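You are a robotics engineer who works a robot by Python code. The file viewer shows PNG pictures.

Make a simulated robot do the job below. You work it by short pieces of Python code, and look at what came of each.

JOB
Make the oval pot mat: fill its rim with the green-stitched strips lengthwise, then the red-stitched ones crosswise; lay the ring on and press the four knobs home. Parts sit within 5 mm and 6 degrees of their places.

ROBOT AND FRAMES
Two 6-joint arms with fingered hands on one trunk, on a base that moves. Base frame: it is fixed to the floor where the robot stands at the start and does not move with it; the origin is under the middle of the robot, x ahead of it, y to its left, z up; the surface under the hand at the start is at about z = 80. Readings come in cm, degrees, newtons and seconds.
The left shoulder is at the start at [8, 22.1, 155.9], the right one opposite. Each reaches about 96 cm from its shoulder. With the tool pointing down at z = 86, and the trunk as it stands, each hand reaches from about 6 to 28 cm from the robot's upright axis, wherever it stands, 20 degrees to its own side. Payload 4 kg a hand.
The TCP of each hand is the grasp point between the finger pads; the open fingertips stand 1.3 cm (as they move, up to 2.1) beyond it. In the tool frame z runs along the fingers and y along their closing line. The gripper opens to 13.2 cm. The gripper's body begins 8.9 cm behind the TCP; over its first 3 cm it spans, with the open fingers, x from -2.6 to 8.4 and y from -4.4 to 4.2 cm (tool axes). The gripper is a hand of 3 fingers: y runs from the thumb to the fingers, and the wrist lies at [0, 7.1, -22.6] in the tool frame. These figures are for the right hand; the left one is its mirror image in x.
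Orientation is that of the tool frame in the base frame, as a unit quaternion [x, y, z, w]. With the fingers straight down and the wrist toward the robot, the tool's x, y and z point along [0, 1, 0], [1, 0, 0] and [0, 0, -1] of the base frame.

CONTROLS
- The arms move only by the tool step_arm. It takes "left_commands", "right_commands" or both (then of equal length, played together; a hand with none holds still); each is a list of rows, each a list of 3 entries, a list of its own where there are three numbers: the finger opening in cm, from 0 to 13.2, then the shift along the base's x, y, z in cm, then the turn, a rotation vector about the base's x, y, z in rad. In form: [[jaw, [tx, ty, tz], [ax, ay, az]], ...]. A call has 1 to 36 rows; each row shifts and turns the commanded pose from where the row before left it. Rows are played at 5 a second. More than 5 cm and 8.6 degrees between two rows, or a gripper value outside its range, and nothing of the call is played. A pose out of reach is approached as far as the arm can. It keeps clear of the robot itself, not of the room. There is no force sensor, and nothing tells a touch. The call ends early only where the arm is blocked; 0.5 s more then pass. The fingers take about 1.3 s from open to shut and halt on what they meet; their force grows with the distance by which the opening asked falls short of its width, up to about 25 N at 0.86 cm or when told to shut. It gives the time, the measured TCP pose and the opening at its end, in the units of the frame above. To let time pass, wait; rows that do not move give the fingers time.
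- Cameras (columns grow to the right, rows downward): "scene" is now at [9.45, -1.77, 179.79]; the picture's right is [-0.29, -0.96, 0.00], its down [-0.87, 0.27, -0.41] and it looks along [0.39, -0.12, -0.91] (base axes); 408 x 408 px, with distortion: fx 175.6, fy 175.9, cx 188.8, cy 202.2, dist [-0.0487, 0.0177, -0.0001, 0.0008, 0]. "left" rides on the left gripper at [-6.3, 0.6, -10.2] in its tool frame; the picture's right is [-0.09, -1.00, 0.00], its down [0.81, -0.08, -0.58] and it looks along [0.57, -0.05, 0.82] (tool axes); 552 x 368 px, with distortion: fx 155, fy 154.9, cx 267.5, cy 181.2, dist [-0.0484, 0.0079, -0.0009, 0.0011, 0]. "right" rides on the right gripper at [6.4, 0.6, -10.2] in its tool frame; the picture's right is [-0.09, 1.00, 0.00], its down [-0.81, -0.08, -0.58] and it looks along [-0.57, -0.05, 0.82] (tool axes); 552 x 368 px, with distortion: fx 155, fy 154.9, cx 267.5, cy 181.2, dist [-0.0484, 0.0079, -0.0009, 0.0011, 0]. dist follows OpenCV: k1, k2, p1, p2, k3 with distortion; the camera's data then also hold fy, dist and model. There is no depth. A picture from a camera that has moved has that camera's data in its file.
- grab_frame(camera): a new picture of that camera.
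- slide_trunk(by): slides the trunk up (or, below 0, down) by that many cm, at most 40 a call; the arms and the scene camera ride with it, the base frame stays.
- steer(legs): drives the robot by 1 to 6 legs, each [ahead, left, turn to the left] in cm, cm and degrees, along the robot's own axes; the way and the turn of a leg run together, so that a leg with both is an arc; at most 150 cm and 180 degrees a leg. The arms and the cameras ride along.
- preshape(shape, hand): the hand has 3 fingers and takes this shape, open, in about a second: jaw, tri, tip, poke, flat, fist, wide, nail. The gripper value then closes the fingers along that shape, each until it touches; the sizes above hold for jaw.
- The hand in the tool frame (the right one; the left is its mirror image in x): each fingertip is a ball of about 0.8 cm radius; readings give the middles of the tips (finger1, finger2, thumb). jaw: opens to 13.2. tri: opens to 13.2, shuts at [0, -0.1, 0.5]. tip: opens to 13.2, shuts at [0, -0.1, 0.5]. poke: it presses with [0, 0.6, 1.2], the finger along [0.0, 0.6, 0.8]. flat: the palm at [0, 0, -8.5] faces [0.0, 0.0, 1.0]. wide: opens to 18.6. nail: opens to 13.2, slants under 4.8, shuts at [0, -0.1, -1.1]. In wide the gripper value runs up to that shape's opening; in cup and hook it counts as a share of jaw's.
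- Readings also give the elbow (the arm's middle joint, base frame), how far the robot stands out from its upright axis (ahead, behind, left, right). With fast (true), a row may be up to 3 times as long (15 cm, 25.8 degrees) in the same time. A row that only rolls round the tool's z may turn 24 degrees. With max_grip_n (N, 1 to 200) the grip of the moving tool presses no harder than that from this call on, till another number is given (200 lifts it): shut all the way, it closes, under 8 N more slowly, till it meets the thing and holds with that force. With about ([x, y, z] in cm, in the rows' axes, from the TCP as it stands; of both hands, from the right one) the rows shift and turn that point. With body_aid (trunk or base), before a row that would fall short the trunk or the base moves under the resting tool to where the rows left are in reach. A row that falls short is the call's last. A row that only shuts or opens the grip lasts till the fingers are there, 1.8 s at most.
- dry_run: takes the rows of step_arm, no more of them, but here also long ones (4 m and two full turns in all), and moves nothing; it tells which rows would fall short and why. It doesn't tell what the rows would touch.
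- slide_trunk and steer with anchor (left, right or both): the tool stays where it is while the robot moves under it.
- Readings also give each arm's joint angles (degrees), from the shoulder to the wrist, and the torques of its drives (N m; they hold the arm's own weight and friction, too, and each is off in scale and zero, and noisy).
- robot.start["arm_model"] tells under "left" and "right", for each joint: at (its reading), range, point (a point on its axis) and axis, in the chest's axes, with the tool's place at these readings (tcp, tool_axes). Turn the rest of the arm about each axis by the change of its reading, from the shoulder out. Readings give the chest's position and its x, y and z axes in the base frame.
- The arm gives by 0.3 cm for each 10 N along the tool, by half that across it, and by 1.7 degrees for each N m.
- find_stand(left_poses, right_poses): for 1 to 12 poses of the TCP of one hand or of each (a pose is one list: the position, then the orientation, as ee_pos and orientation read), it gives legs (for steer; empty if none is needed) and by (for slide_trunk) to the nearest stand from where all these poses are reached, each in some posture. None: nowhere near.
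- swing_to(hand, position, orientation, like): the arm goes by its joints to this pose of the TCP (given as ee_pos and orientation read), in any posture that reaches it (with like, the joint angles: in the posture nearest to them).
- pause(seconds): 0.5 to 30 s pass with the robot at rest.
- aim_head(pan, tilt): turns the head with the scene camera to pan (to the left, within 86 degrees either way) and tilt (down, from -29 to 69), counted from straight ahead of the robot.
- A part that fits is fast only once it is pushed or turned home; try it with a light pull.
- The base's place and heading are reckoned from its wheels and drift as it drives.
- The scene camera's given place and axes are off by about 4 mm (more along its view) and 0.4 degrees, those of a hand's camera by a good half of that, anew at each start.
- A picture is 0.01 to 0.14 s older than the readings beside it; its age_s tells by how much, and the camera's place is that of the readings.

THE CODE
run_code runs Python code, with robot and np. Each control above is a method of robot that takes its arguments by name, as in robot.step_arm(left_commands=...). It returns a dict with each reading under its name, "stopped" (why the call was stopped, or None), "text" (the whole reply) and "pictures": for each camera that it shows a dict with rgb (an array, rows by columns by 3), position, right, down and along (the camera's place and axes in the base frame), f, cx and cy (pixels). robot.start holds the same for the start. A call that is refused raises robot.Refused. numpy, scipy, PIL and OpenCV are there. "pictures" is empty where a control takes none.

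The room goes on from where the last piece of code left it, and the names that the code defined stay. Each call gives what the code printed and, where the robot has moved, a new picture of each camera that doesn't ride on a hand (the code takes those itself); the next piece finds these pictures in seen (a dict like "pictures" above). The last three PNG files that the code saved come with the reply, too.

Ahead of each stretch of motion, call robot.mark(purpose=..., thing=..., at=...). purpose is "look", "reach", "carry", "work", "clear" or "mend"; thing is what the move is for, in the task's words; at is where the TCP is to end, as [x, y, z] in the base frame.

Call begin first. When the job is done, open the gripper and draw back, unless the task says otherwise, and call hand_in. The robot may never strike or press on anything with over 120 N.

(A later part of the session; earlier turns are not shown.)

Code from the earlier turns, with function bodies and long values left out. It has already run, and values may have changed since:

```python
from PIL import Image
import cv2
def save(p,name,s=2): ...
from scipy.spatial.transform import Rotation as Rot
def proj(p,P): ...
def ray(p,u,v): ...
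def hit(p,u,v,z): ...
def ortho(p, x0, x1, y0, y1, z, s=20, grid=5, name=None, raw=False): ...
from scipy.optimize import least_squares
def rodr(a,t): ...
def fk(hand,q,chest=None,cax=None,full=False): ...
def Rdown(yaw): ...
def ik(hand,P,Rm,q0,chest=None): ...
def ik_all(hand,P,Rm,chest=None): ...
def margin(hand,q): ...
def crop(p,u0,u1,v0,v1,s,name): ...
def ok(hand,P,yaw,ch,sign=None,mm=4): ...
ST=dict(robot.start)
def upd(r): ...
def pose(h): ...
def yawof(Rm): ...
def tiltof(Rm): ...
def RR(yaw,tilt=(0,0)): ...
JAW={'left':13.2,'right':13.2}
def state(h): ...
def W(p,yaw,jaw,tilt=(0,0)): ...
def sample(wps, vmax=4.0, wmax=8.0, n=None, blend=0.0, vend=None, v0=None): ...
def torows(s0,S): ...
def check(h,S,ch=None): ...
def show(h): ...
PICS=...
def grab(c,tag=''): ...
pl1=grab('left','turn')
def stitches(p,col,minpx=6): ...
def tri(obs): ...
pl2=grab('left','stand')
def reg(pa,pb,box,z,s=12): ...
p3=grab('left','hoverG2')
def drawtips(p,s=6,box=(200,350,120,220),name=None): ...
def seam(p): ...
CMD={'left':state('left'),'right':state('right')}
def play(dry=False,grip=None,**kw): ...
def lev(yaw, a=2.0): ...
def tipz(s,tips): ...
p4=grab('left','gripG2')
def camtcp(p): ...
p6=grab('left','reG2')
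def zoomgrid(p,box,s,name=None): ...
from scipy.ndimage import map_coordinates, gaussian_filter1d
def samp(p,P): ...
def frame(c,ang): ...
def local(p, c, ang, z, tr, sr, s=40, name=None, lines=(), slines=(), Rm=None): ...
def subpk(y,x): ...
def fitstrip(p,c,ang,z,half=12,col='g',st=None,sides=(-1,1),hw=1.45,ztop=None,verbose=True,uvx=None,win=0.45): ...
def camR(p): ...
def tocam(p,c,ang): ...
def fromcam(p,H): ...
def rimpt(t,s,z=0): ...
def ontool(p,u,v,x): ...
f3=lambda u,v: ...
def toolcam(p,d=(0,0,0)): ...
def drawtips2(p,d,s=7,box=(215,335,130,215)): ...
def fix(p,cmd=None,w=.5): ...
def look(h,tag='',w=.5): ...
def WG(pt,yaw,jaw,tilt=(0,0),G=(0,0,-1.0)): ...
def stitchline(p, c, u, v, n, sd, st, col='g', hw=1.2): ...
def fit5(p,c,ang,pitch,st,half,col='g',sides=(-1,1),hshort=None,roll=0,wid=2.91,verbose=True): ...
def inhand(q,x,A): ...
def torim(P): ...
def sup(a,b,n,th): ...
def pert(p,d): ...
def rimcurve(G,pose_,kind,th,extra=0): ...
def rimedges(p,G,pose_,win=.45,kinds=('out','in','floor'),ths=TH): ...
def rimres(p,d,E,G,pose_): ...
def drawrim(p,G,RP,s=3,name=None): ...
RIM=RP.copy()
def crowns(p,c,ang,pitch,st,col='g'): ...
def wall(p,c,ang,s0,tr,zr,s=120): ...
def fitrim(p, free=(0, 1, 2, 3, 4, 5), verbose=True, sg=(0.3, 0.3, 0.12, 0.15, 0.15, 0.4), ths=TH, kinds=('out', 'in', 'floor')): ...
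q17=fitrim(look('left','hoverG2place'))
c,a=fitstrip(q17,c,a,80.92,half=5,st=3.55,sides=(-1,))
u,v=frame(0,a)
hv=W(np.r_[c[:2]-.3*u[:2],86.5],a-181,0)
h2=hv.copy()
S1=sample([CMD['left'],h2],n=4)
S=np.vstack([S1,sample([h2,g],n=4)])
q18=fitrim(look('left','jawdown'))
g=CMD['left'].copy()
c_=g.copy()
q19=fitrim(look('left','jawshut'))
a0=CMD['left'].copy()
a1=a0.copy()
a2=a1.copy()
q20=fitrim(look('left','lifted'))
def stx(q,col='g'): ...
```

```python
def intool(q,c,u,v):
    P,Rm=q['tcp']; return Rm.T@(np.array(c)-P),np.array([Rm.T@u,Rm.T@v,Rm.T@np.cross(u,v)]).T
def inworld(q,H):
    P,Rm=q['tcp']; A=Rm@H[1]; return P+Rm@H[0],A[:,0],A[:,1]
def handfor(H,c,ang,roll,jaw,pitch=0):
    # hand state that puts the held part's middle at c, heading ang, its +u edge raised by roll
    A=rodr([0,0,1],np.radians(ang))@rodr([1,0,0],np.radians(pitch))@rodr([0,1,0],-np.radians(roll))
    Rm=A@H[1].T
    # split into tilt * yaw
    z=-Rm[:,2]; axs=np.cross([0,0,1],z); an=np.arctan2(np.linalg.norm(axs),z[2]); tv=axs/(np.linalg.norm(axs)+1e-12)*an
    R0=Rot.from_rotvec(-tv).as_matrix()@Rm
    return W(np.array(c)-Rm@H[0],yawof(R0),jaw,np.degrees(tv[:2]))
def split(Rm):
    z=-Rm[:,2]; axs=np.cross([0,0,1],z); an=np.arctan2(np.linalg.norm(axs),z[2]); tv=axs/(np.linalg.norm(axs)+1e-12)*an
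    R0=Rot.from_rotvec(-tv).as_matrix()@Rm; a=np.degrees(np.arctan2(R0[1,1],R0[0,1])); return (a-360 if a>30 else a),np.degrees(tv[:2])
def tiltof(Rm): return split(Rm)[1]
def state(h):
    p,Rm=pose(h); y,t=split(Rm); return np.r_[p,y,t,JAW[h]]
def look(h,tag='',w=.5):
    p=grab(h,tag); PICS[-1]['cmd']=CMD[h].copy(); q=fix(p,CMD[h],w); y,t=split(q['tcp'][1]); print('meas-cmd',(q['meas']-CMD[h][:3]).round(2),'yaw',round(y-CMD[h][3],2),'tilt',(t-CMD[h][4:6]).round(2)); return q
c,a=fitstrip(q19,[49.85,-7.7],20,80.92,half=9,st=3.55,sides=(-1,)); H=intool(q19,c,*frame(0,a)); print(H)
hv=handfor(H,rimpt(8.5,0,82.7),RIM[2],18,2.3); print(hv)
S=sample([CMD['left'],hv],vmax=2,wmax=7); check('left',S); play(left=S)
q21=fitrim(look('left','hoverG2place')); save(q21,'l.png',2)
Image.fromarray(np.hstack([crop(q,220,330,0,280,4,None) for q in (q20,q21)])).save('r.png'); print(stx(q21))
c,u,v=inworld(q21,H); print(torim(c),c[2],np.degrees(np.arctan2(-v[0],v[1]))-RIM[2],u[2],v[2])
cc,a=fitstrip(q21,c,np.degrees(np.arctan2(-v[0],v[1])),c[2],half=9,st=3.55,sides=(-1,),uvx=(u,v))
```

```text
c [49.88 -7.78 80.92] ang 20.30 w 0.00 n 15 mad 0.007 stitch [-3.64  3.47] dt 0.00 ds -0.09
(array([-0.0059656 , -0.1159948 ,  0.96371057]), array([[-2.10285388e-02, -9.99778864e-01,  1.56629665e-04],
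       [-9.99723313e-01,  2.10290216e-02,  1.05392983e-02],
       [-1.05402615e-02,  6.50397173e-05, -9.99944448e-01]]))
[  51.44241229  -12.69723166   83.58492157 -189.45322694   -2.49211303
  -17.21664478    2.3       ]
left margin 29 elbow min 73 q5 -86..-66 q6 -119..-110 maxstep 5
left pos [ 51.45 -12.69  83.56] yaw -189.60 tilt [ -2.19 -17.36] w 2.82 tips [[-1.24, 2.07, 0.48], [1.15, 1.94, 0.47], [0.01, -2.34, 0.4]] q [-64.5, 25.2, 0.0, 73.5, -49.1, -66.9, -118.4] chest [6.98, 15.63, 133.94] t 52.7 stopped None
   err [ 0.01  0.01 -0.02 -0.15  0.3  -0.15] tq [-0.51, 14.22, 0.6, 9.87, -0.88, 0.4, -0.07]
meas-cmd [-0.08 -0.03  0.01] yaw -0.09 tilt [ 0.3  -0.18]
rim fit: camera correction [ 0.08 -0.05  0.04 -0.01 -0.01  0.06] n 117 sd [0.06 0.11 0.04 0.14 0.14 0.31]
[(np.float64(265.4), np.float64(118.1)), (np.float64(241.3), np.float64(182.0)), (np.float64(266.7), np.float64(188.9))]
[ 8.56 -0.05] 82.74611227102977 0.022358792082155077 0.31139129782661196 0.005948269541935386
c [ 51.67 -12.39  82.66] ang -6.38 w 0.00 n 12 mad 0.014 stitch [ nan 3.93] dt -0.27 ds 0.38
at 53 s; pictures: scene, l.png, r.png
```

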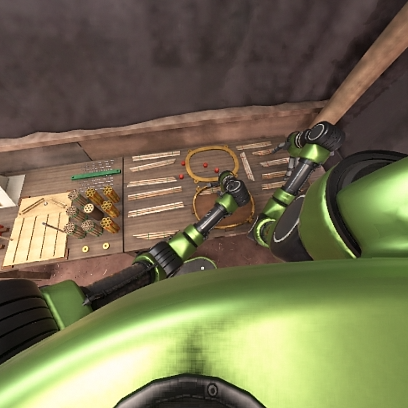

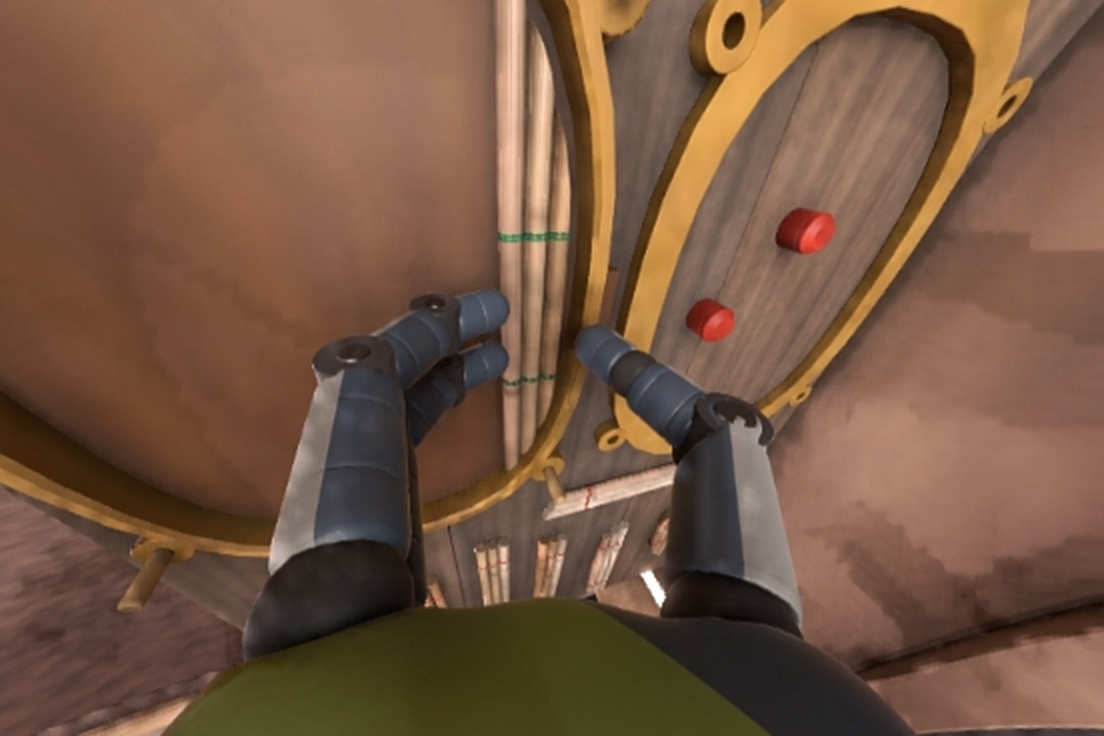

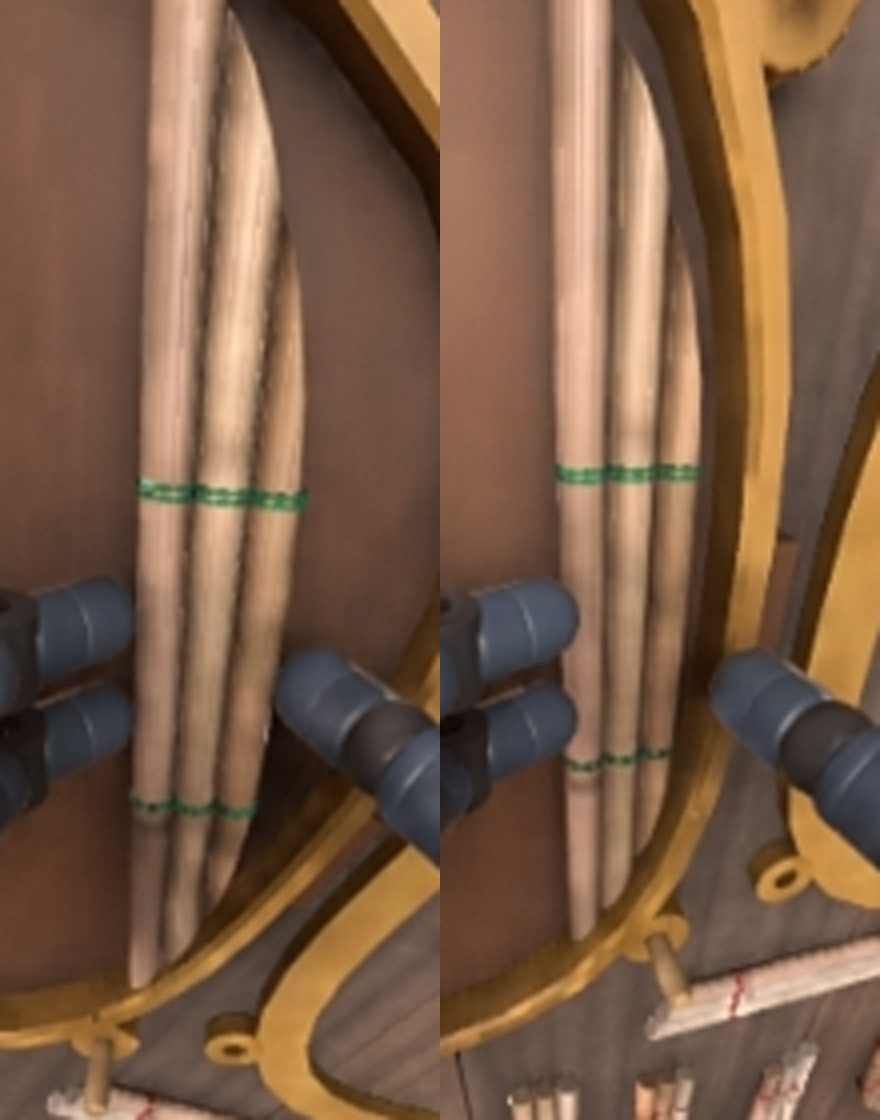

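```python
def rimstrip(q,t,s=0,da=0,z=80.92,half=9,st=3.55,sides=(-1,),col='g',cross=False,**k):
    a0=RIM[2]+da+(90 if cross else 0); c=rimpt(t,s,z)
    c,a=fitstrip(q,c,a0,z,half=half,st=st,sides=sides,col=col,verbose=False,**k); c,a=fitstrip(q,c,a,z,half=half,st=st,sides=sides,col=col,**k)
    print('   in rim: t,s',torim(c),'turn %.2f'%(a-RIM[2]-(90 if cross else 0))); return c,a
c,a=rimstrip(q21,8.8,0,1); 
local(q21,RIM,RIM[2],80.92,(2,13),(-15,13),50,'r.png',lines=(7.55,10.45),slines=(-3.55,3.55));
def tipsw(q): return np.array([q['tcp'][0]+q['tcp'][1]@np.array(t) for t in q['tips']])
print([(torim(t),t[2].round(2)) for t in tipsw(q21)])
```

```text
c [ 51.97 -12.81  80.92] ang -6.51 w 0.00 n 14 mad 0.006 stitch [-3.53  3.53] dt 0.00 ds -0.00
   in rim: t,s [ 8.64 -0.04] turn 1.74
[(array([6.35, 1.23]), np.float64(82.56)), (array([ 6.43, -1.17]), np.float64(82.58)), (array([10.51, -0.12]), np.float64(83.95))]
at 53 s; pictures: r.png
```

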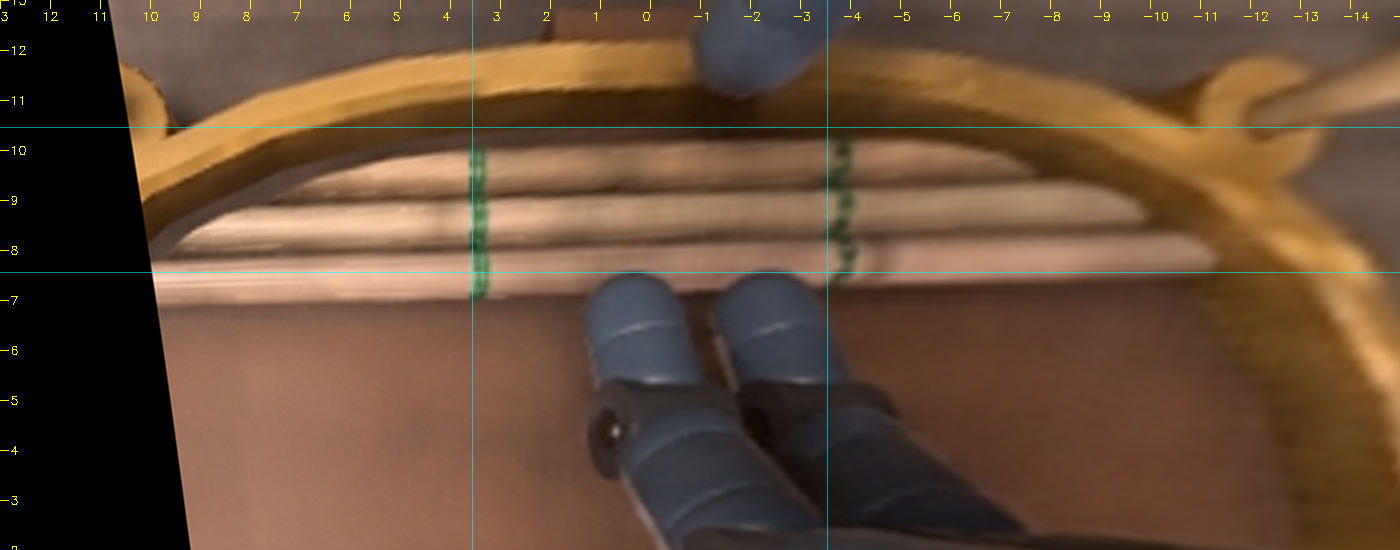

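```python
def fingerpose(t,s,z,roll,jaw,yawoff=0,side=1):
    # hand leaning by roll with the two fingertips' middles (side=1) or the thumb's (side=-1) at rim place t,s and height z
    Rm=rodr([0,0,1],np.radians(RIM[2]+yawoff))@rodr([0,1,0],-np.radians(roll))@Rdown(180); y,tl=split(Rm)
    G=np.array([0,(jaw/2+.78),.52]) if side==1 else np.array([0,-(jaw/2+.88),.40])
    return W(rimpt(t,s,z)-Rm@G,y,jaw,tl)
robot.mark(purpose='work',thing='green-stitched strip (far edge piece)',at=list(fingerpose(6.88,0,81.45,19,4.2)[:3]))
a=fingerpose(5.8,0,82.2,19,4.2); b=fingerpose(5.85,0,81.42,19,4.2); c_=fingerpose(6.88,0,81.42,19,4.2)
S=np.vstack([a,b,(b+c_)/2,c_]); print(S.round(2),CMD['left']); play(left=S)
q22=fitrim(look('left','pushedG2')); print([(torim(t),t[2].round(2)) for t in tipsw(q22)])
c,a=rimstrip(q22,9.1,0,0); local(q22,RIM,RIM[2],80.92,(2,13),(-15,13),50,'r.png',lines=(7.55,10.45),slines=(-3.55,3.55));
```

```text
[[  51.69  -12.73   83.63 -188.25   -2.73  -18.8     4.2 ]
 [  51.74  -12.74   82.85 -188.25   -2.73  -18.8     4.2 ]
 [  52.25  -12.81   82.85 -188.25   -2.73  -18.8     4.2 ]
 [  52.76  -12.88   82.85 -188.25   -2.73  -18.8     4.2 ]] [  51.44241229  -12.69723166   83.58492157 -189.45322694   -2.49211303
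  -17.21664478    2.3       ]
left pos [ 52.79 -12.84  82.89] yaw -188.38 tilt [ -2.83 -18.56] w 4.22 tips [[-1.21, 2.93, 0.36], [1.21, 2.87, 0.59], [0.01, -3.05, 0.41]] q [-63.7, 26.0, 0.0, 70.5, -51.1, -64.8, -115.5] chest [6.99, 15.62, 133.94] t 54.2 stopped None
   err [ 0.03  0.04  0.04 -0.13 -0.1   0.25] tq [0.27, 14.58, 1.03, 9.86, -0.62, 0.51, -0.18]
meas-cmd [-0.02  0.01  0.07] yaw -0.15 tilt [-0.07  0.24]
rim fit: camera correction [ 0.07 -0.02 -0.02  0.01 -0.06 -0.04] n 120 sd [0.06 0.13 0.05 0.14 0.14 0.31]
[(array([6.84, 1.21]), np.float64(81.58)), (array([ 6.97, -1.21]), np.float64(81.38)), (array([12.51, -0.03]), np.float64(83.46))]
c [ 52.5  -12.89  80.92] ang -8.06 w 0.00 n 15 mad 0.016 stitch [-3.53  3.53] dt 0.00 ds 0.00
   in rim: t,s [ 9.18 -0.04] turn 0.19
at 54 s; pictures: scene, r.png
```

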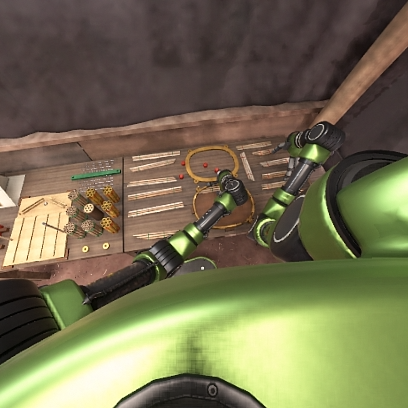

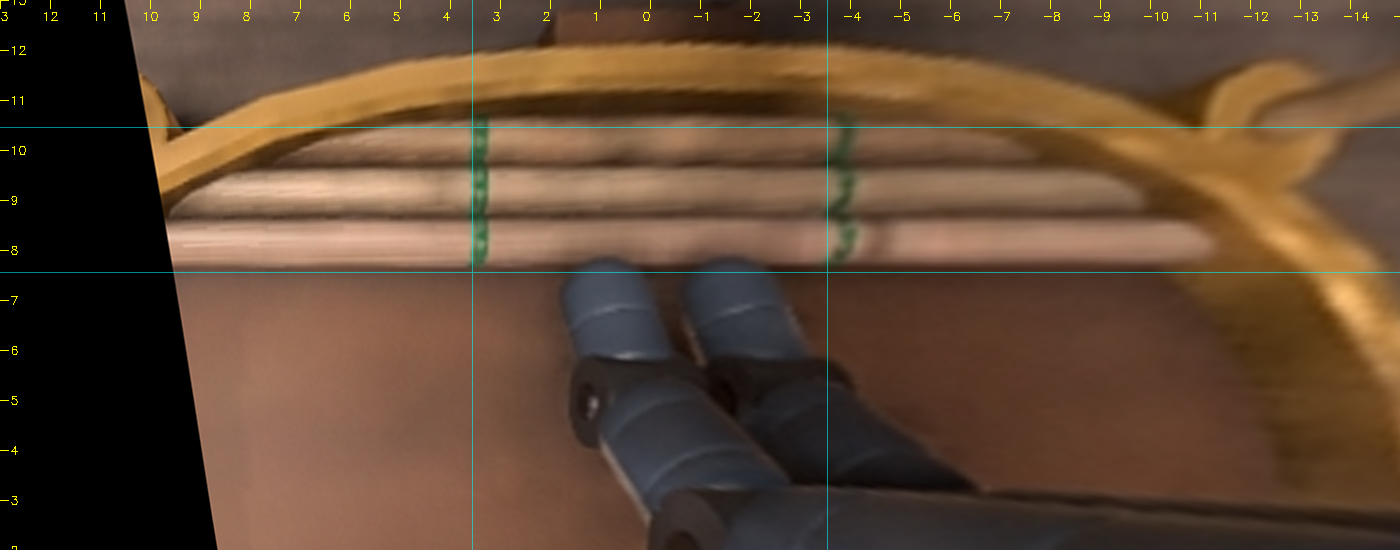

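```python
vs=[fix(pl2),fix(p3),fix(p6),fix(p4)]
for n,c,a,st,half,sd in [('G1',[38.75,22.5],-10.5,3.54,8,(1,)),('G4',[59.4,18.4],-6,9.42,12,(-1,1)),('G5',[66,18.4],-9,7.7,11,(-1,1)),('G6',[76.3,15.8],-2,7.7,11,(-1,1)),('G7',[82,12.6],-7,9.07,12,(-1,1))]:
    print(n)
    for p in vs+[fix(PICS[0]),fix(pl1)]:
        try: fitstrip(p,c,a,80.43,half=half,st=st,sides=sd,ztop=80.85)
        except Exception as e: print('-')
```

```text
G1
c [38.35 22.56 80.43] ang -10.77 w 0.00 n 8 mad 0.012 stitch [-3.54  3.52] dt -0.41 ds -0.01
c [38.5  22.61 80.43] ang -10.51 w 0.00 n 10 mad 0.007 stitch [-3.48  3.6 ] dt -0.27 ds 0.06
c [38.4  22.57 80.43] ang -10.58 w 0.00 n 5 mad 0.002 stitch [ nan 3.54] dt -0.36 ds -0.00
c [38.32 22.48 80.43] ang -10.45 w 0.00 n 8 mad 0.007 stitch [-3.64  3.45] dt -0.42 ds -0.10
c [38.49 22.63 80.43] ang -10.25 w 0.00 n 13 mad 0.005 stitch [-3.44  3.6 ] dt -0.28 ds 0.08
c [38.48 22.49 80.43] ang -10.88 w 0.00 n 12 mad 0.008 stitch [-3.57  3.45] dt -0.26 ds -0.06
G4
c [59.56 18.38 80.43] ang -5.95 w 2.98 n 47 mad 0.008 stitch [-9.46  9.46] dt 0.17 ds -0.00
c [53.5  19.02 80.43] ang -5.74 w -9.51 n 18 mad 0.015 stitch [nan nan] dt -5.94 ds 0.00
c [58.24 18.62 80.43] ang -5.87 w 0.12 n 11 mad 0.021 stitch [ nan 9.52] dt -1.18 ds 0.10
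c [58.88 18.34 80.43] ang -5.86 w 1.53 n 15 mad 0.010 stitch [-9.53   nan] dt -0.51 ds -0.11
c [59.52 18.53 80.43] ang -6.18 w 2.81 n 42 mad 0.007 stitch [ nan 9.56] dt 0.11 ds 0.14
c [59.61 18.33 80.43] ang -6.00 w 2.98 n 48 mad 0.009 stitch [-9.47  9.38] dt 0.22 ds -0.05
G5
c [91.22 14.41 80.43] ang -9.54 w -48.85 n 16 mad 0.031 stitch [nan nan] dt 25.54 ds 0.00
c [87.48 15.   80.43] ang -9.50 w -40.59 n 16 mad 0.017 stitch [nan nan] dt 21.75 ds 0.00
c [66.33 18.59 80.43] ang -9.50 w 2.73 n 30 mad 0.027 stitch [-7.66  8.14] dt 0.30 ds 0.24
c [66.34 18.28 80.43] ang -9.72 w 2.75 n 20 mad 0.011 stitch [-7.77   nan] dt 0.36 ds -0.07
c [67.07 18.51 80.43] ang -9.74 w 0.00 n 14 mad 0.008 stitch [-7.61  8.17] dt 1.03 ds 0.28
c [66.08 18.69 80.43] ang -9.70 w 2.25 n 18 mad 0.011 stitch [nan  8.] dt 0.02 ds 0.30
G6
c [95.35 15.13 80.43] ang -2.30 w 40.37 n 18 mad 0.035 stitch [nan nan] dt 19.06 ds 0.00
c [76.11 15.69 80.43] ang -1.76 w 2.51 n 10 mad 0.008 stitch [-7.81   nan] dt -0.19 ds -0.11
c [74.69 15.86 80.43] ang -2.06 w -0.00 n 8 mad 0.006 stitch [nan nan] dt -1.61 ds 0.00
c [75.32 15.54 80.43] ang 0.38 w 1.96 n 2 mad 0.000 stitch [-8. nan] dt -0.98 ds -0.30
c [76.68 15.97 80.43] ang -2.95 w 2.98 n 15 mad 0.005 stitch [ nan 7.89] dt 0.37 ds 0.19
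c [77.48 15.78 80.43] ang -2.15 w 4.62 n 16 mad 0.036 stitch [ nan 7.72] dt 1.18 ds 0.02
G7
c [82.06 12.71 80.43] ang -7.21 w 2.31 n 10 mad 0.020 stitch [ nan 9.18] dt 0.05 ds 0.11
c [82.   12.81 80.43] ang -8.18 w 2.70 n 9 mad 0.007 stitch [-8.86   nan] dt -0.03 ds 0.21
c [81.75 12.63 80.43] ang -7.61 w 2.73 n 19 mad 0.025 stitch [nan nan] dt -0.25 ds 0.00
c [82.03 12.77 80.43] ang -15.21 w 0.03 n 1 mad 0.000 stitch [-8.9  nan] dt -0.01 ds 0.17
c [81.93 12.8  80.43] ang -8.85 w 1.98 n 10 mad 0.008 stitch [ nan 9.26] dt -0.10 ds 0.19
c [82.09 12.63 80.43] ang -7.16 w 2.31 n 10 mad 0.013 stitch [ nan 9.11] dt 0.08 ds 0.04
at 54 s; pictures: none, as the robot has not moved
```

```python
def fitstrip(p,c,ang,z,half=12,col='g',st=None,sides=(-1,1),hw=1.45,ztop=None,verbose=True,uvx=None,win=0.45,smin=None,smax=None):
    u,v=frame(c,ang) if uvx is None else uvx; O=np.array([c[0],c[1],z]); n=np.cross(u,v)
    T=np.arange(-2.4,2.4,.02); E={-1:[],1:[]}
    for s0 in np.arange(-half+.5,half-.49,.5):
        if (smin is not None and s0<smin) or (smax is not None and s0>smax): continue
        I=samp(p,O+T[:,None,None]*u+(s0+np.linspace(-.2,.2,3))[None,:,None]*v)
        if np.isnan(I).any(): continue
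        I=I.mean(1); g=gaussian_filter1d(I[:,0]*.6+I[:,1]*.4,2,order=1)
        for sd in sides:
            m=np.abs(T-sd*hw)<win; o=(T*sd>hw-.5)&(T*sd<hw+.5)
            if ((I[o,2]>I[o,0]*.97)&(I[o,0]<125)).any(): continue   # finger in the way
            t,a=subpk(-sd*g[m],T[m])
            if a>.5: E[sd].append((s0,t))
    A=np.array([[1,s0,sd] for sd in sides for s0,t in E[sd]],float).reshape(-1,3); b=np.array([t for sd in sides for s0,t in E[sd]])
    if len(b)<3: print('no edges'); return O,ang
    x0=np.array([np.median(b-A[:,2]*hw),0,hw])
    r=least_squares(lambda x:np.r_[A@x-b,(x[2]-hw)*.5,x[1]*.3],x0,loss='soft_l1',f_scale=.05)
    r=least_squares(lambda x:np.r_[A@x-b,(x[2]-hw)*.5,x[1]*.3],r.x,loss='cauchy',f_scale=.03); x=r.x
    ds=[]
    if st is not None:
        for sd in (-1,1):
            Sx=sd*st+np.arange(-1.2,1.2,.02)
            I=samp(p,O+n*((ztop-z) if ztop else .36)+(x[0]+x[1]*sd*st+np.linspace(-1.1,1.1,23))[:,None,None]*u+Sx[None,:,None]*v)
            if np.isnan(I[:,30:-30]).mean()>.2: ds.append(np.nan); continue
            I=np.array([I[:,j][~np.isnan(I[:,j,0])].mean(0) if (~np.isnan(I[:,j,0])).any() else [np.nan]*3 for j in range(I.shape[1])])
            w=(I[:,1]-I[:,0])/(I[:,1]+I[:,0]); w=w if col=='g' else -w
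            w=np.nan_to_num(w-np.nanmedian(w))
            if w.max()<.04 or np.nanmedian(I[:,0])<70 or np.nanmax(I[:,2]/I[:,0])>1.25: ds.append(np.nan); continue
            k=np.argmax(w); w=np.clip(w-.3*w.max(),0,None)*(np.abs(Sx-Sx[k])<.45); ds.append((w*Sx).sum()/w.sum())
    if st is None or np.isnan(ds).all(): sc=0
    else: sc=np.nanmean([ds[0]+st,ds[1]-st])
    cc=O+(x[0]+x[1]*sc)*u+sc*v; a=ang-np.degrees(np.arctan(x[1]))
    global LAST; LAST=dict(dt=x[0],ds=sc,w=2*x[2],st=ds,slope=x[1],n=len(b))
    if verbose: print('c',cc.round(2),'ang %.2f'%a,'w %.2f'%(2*x[2]),'n',len(E[-1]),len(E[1]),'mad %.3f'%np.median(np.abs(r.fun)),'stitch',np.round(ds,2),'dt %.2f ds %.2f'%(x[0],sc))
    return cc,a
def fs2(p,c,a,z=80.43,**k):
    c,a=fitstrip(p,c,a,z,verbose=False,win=.7,**k); return fitstrip(p,c,a,z,win=.3,**k)
robot.mark(purpose='reach',thing='green-stitched strip (second from the far side)',at=[66.3,18.55,81.3])
a0=CMD['left'].copy(); a1=a0.copy(); a1[:3]+=[-.3,0,1.0]
up=W([53.5,-10,87],-188.3,4.2,(-1,-8)); hv=W([66.3,18.55,86],-189.6,4.2); g=W([66.3,18.55,81.4],-189.6,4.2)
S=np.vstack([a1,sample([a1,up,hv,g],vmax=4.2,blend=3.5)]); play(dry=True,left=S)
```

```text
left margin 5 elbow min 72 q5 -74..-65 q6 -167..-117 maxstep 9
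every row is in reach
left fingertips at the last pose, as now bent (base frame): [[63.6, 20.3, 80.9], [63.2, 17.9, 80.9], [69.3, 18.1, 81.1]]
at 54 s; pictures: scene
```

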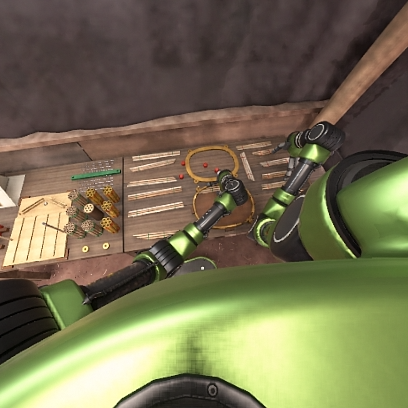

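```python
play(left=S)
q23=look('left','downG5'); save(q23,'l.png',2); print(tipsw(q23).round(2))
c,a=fs2(q23,[66.3,18.55],-9.6,half=11,st=7.9,ztop=80.85)
local(q23,c,a,80.43,(-5,5),(-15,11),50,'r.png',lines=(-1.45,1.45),slines=(-7.9,0,7.9));
```

```text
left pos [66.37 18.62 81.44] yaw -189.82 tilt [0.09 0.07] w 4.25 tips [[-1.21, 2.93, 0.36], [1.21, 2.87, 0.59], [0.01, -3.05, 0.41]] q [-22.2, 15.7, 0.0, 89.3, -8.8, -65.8, -166.9] chest [6.98, 15.8, 134.07] t 57.4 stopped None
   err [ 0.07  0.07  0.04 -0.22  0.09  0.07] tq [0.03, 11.6, 0.72, 9.54, -0.5, 0.69, -0.17]
meas-cmd [0.02 0.06 0.04] yaw -0.2 tilt [ 0.04 -0.01]
[[63.63 20.27 81.06]
 [63.27 17.88 80.83]
 [69.31 18.05 81.01]]
c [66.64 18.48 80.43] ang -9.90 w 2.89 n 40 39 mad 0.008 stitch [-7.92  7.92] dt 0.00 ds 0.00
at 57 s; pictures: scene, l.png, r.png
```

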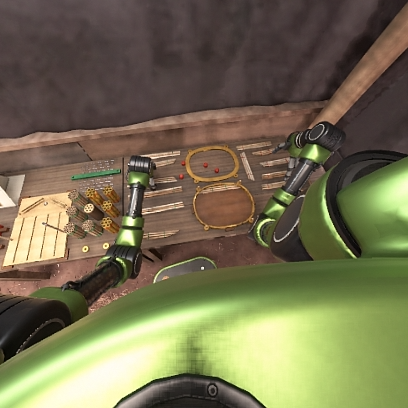

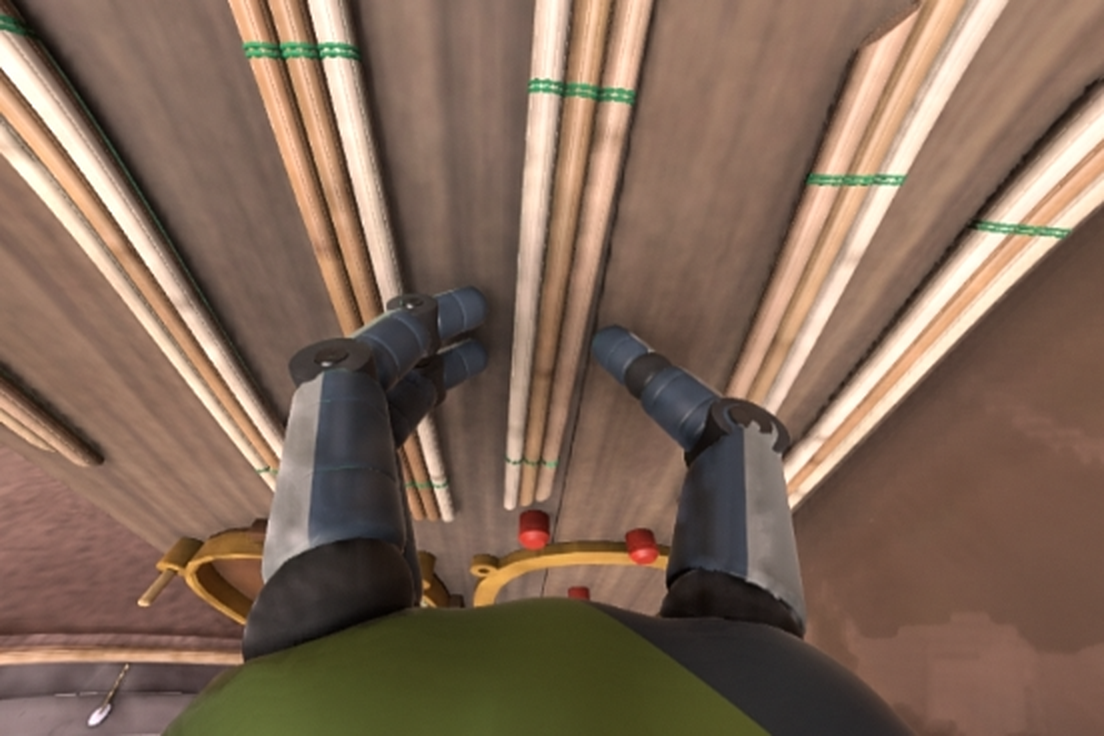

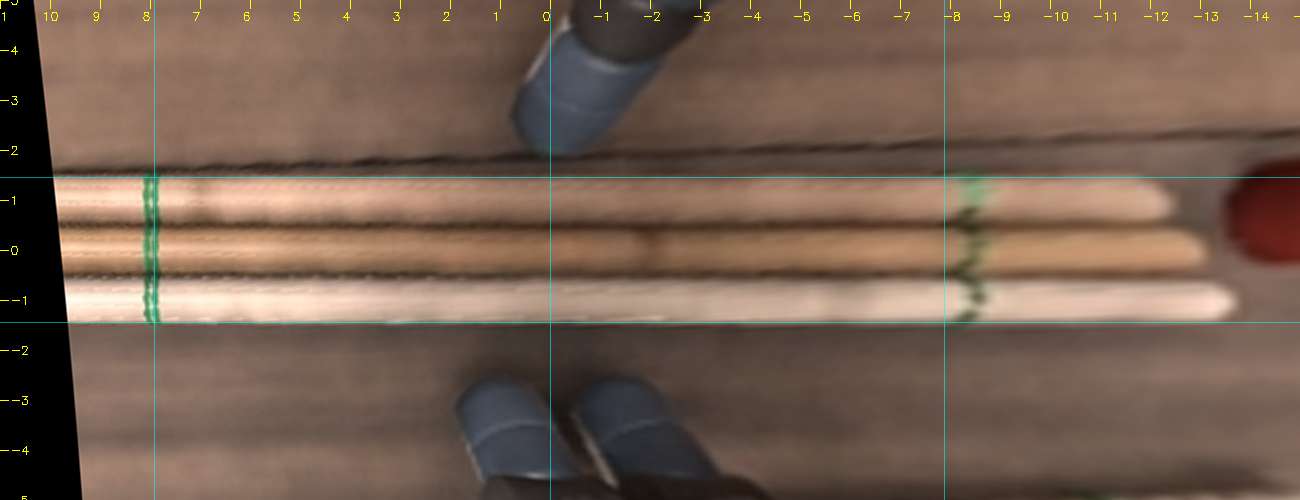

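```python
def mktex(q,H,half=11,sr=None):
    c,u,v=inworld(q,H); n=np.cross(u,v)
    T,Sx=np.meshgrid(np.arange(-1.3,1.31,.065),np.arange(-half,half,.1),indexing='ij'); T=T.ravel();Sx=Sx.ravel()
    k=np.round(T/.98).clip(-1,1); hgt=np.sqrt(np.clip(.44**2-(T-k*.98)**2,0,None))
    L=np.c_[T,Sx,hgt]; P=c+L@np.array([u,v,n]); uv=proj(q,P)
    ok=(uv[:,1]>6)&~((np.abs(Sx)<2.2)&(np.abs(T)>1.0)); return L[ok],feat(q,uv[ok])
def feat(q,uv):
    if 'F' not in q:
        im=cv2.GaussianBlur(q['rgb'].astype(np.float32),(0,0),.7); lum=np.log(im.mean(-1)+10); lum=lum-cv2.GaussianBlur(lum,(0,0),3)
        q['F']=(lum,(im[...,1]-im[...,0])/(im[...,1]+im[...,0])*3)
    return np.stack([map_coordinates(f,[uv[:,1],uv[:,0]],order=1,mode='nearest') for f in q['F']],-1)
def Hmove(H,x): return H[0]+H[1]@x[:3],H[1]@Rot.from_rotvec(np.radians(x[3:])).as_matrix()
def track(q,H,tex,x0=None):
    L,F=tex
    def res(x):
        c,u,v=inworld(q,Hmove(H,x)); P=c+L@np.array([u,v,np.cross(u,v)]); return (feat(q,np.nan_to_num(proj(q,P)))-F).ravel()
    best=None
    for dz in (0,-.2,-.4):
        x=np.zeros(6) if x0 is None else x0.copy(); x[2]+=dz
        r=least_squares(lambda y:res(y-1),x+1,loss='soft_l1',f_scale=.05,diff_step=.01,x_scale=[.1,.1,.1,1,3,1],max_nfev=40)
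        if best is None or r.cost<best.cost: best=r
    x=best.x-1; print('in hand: across %.2f along %.2f up %.2f pitch %.1f roll %.1f turn %.1f  rms %.3f'%(*x,np.sqrt(np.mean(best.fun**2)))); return x
g=CMD['left'].copy(); g[:3]+=[.24,-.09,-.18]; g[3]-=.1; c_=g.copy(); c_[6]=2.4
play(left=np.array([g,g,c_]),grip=4)
q24=look('left','gripG5'); c,a=fs2(q24,[66.64,18.48],-9.9,half=11,st=7.92,ztop=80.85); H=intool(q24,c,*frame(0,a)); print(H[0]); tex=mktex(q24,H)
robot.mark(purpose='carry',thing='green-stitched strip (second from the far side)',at=list(rimpt(6,0,82.3)))
a1=c_.copy(); a1[2]+=.55; a2=c_.copy(); a2[2]+=1.2
play(left=np.array([a1,a2]))
qs=[look('left','lift')]; x=track(qs[-1],H,tex)
for dt in (.5,1,1):
    if x[2]<-.3: break
    r=upd(robot.pause(seconds=dt)); qs.append(look('left','wait')); print(ST['time_s'],ST['left_width']); x=track(qs[-1],H,tex,x)
Image.fromarray(np.hstack([crop(q,225,330,0,270,3,None) for q in [q24]+qs])).save('r.png')
```

```text
left pos [66.61 18.68 81.44] yaw -189.73 tilt [ 0.32 -0.03] w 2.88 tips [[-1.15, 2.09, 0.45], [1.17, 2.04, 0.53], [0.0, -2.23, 0.39]] q [-22.2, 16.3, 0.0, 88.3, -8.9, -65.5, -166.8] chest [6.93, 15.81, 134.07] t 59.0 stopped None
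   err [ 0.07  0.22  0.22 -0.03  0.32 -0.03] tq [-0.8, 10.93, 0.89, 8.58, -0.38, 0.75, -0.09]
meas-cmd [0.07 0.18 0.18] yaw 0.01 tilt [ 0.2  -0.04]
c [66.57 18.55 80.43] ang -9.83 w 2.86 n 34 36 mad 0.009 stitch [-7.86  7.86] dt 0.00 ds -0.00
[0.0056902  0.01030731 0.87953641]
left pos [66.58 18.51 82.45] yaw -189.82 tilt [ 0. -0.] w 2.8 tips [[-1.15, 2.09, 0.45], [1.17, 2.04, 0.53], [0.0, -2.23, 0.39]] q [-22.2, 16.5, 0.0, 89.8, -8.7, -67.1, -167.1] chest [6.98, 15.79, 134.07] t 59.9 stopped None
   err [ 0.04  0.05  0.03 -0.12  0.   -0.  ] tq [-0.17, 12.13, 0.05, 10.33, -0.34, 0.58, -0.21]
meas-cmd [0.03 0.   0.07] yaw -0.09 tilt [-0.01 -0.06]
in hand: across 0.00 along -0.00 up -0.02 pitch 0.1 roll 0.2 turn -0.1  rms 0.026
meas-cmd [0.05 0.   0.08] yaw -0.01 tilt [-0.02 -0.13]
60.4 2.8
in hand: across 0.00 along -0.00 up -0.01 pitch 0.0 roll 0.2 turn -0.2  rms 0.025
meas-cmd [0.05 0.   0.07] yaw -0.01 tilt [-0.01 -0.13]
61.4 2.8
in hand: across 0.00 along -0.00 up -0.01 pitch 0.1 roll 0.1 turn -0.2  rms 0.028
meas-cmd [0.05 0.   0.07] yaw -0.01 tilt [-0.01 -0.13]
62.4 2.8
in hand: across 0.00 along -0.00 up -0.01 pitch 0.1 roll 0.1 turn -0.2  rms 0.028
at 62 s; pictures: scene, r.png
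```

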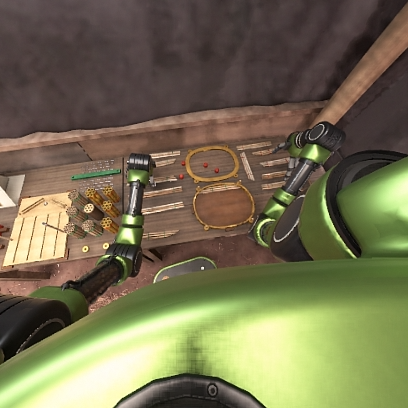

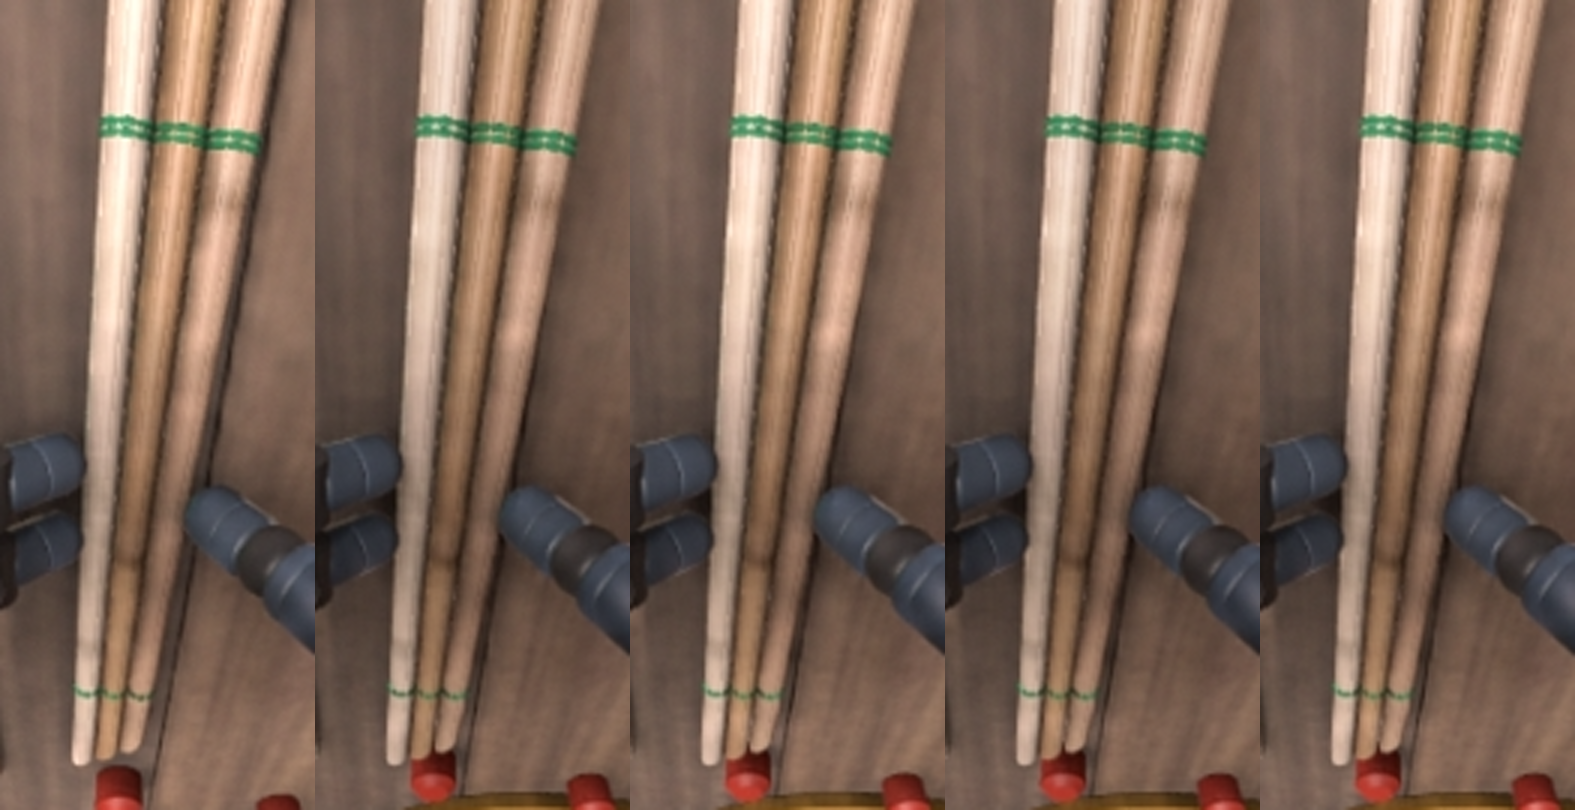

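```python
a0=CMD['left'].copy()
m1=handfor(H,[63,18,83.0],-9.5,0,2.4); m2=handfor(H,rimpt(4.6,18,83.3),RIM[2],0,2.4)
S=sample([a0,m1,m2],vmax=3.5,blend=2); S[:,6]=2.4; check('left',S); play(left=S)
q25=look('left','midcarry'); x=track(q25,H,tex); save(q25,'l.png',2)
```

```text
left margin 6 elbow min 92 q5 -80..-68 q6 -166..-144 maxstep 6
left pos [50.59  5.89 84.25] yaw -188.44 tilt [ 0.4  -0.11] w 2.42 tips [[-1.23, 2.01, 0.48], [1.21, 1.97, 0.5], [-0.05, -2.13, 0.42]] q [-47.6, 8.3, 0.0, 104.0, -24.7, -80.2, -143.8] chest [6.93, 15.76, 134.07] t 64.5 stopped None
   err [ 0.02  0.27  0.07 -0.33  0.2  -0.07] tq [-0.21, 9.94, 0.53, 9.87, -0.41, 0.55, -0.16]
meas-cmd [-0.06  0.26  0.06] yaw -0.27 tilt [ 0.22 -0.12]
in hand: across 0.58 along 0.96 up 1.85 pitch 19.9 roll -13.9 turn -0.1  rms 0.224
at 65 s; pictures: scene, l.png
```

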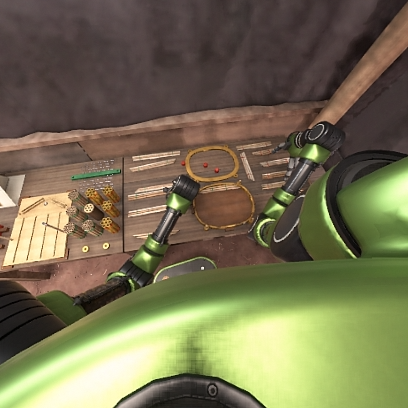

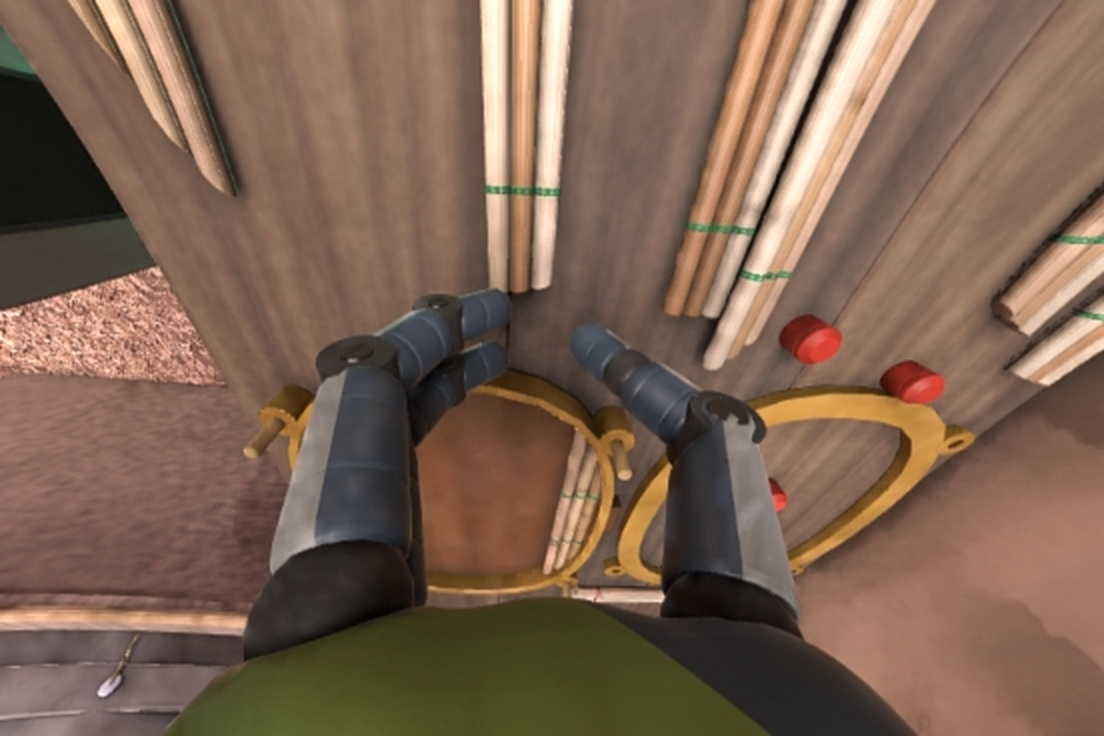

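```python
ortho(q25,48,76,-2,18,80.6,50,grid=2,name='r.png')
ps5=grab('scene','G5fell'); ortho(ps5,44,88,-6,38,80.6,24,grid=2,name='s.png')
pr7=grab('right','G5fell'); zoomgrid(pr7,(215,305,240,305),14,'l.png');
```

```text
at 65 s; pictures: r.png, s.png, l.png
```

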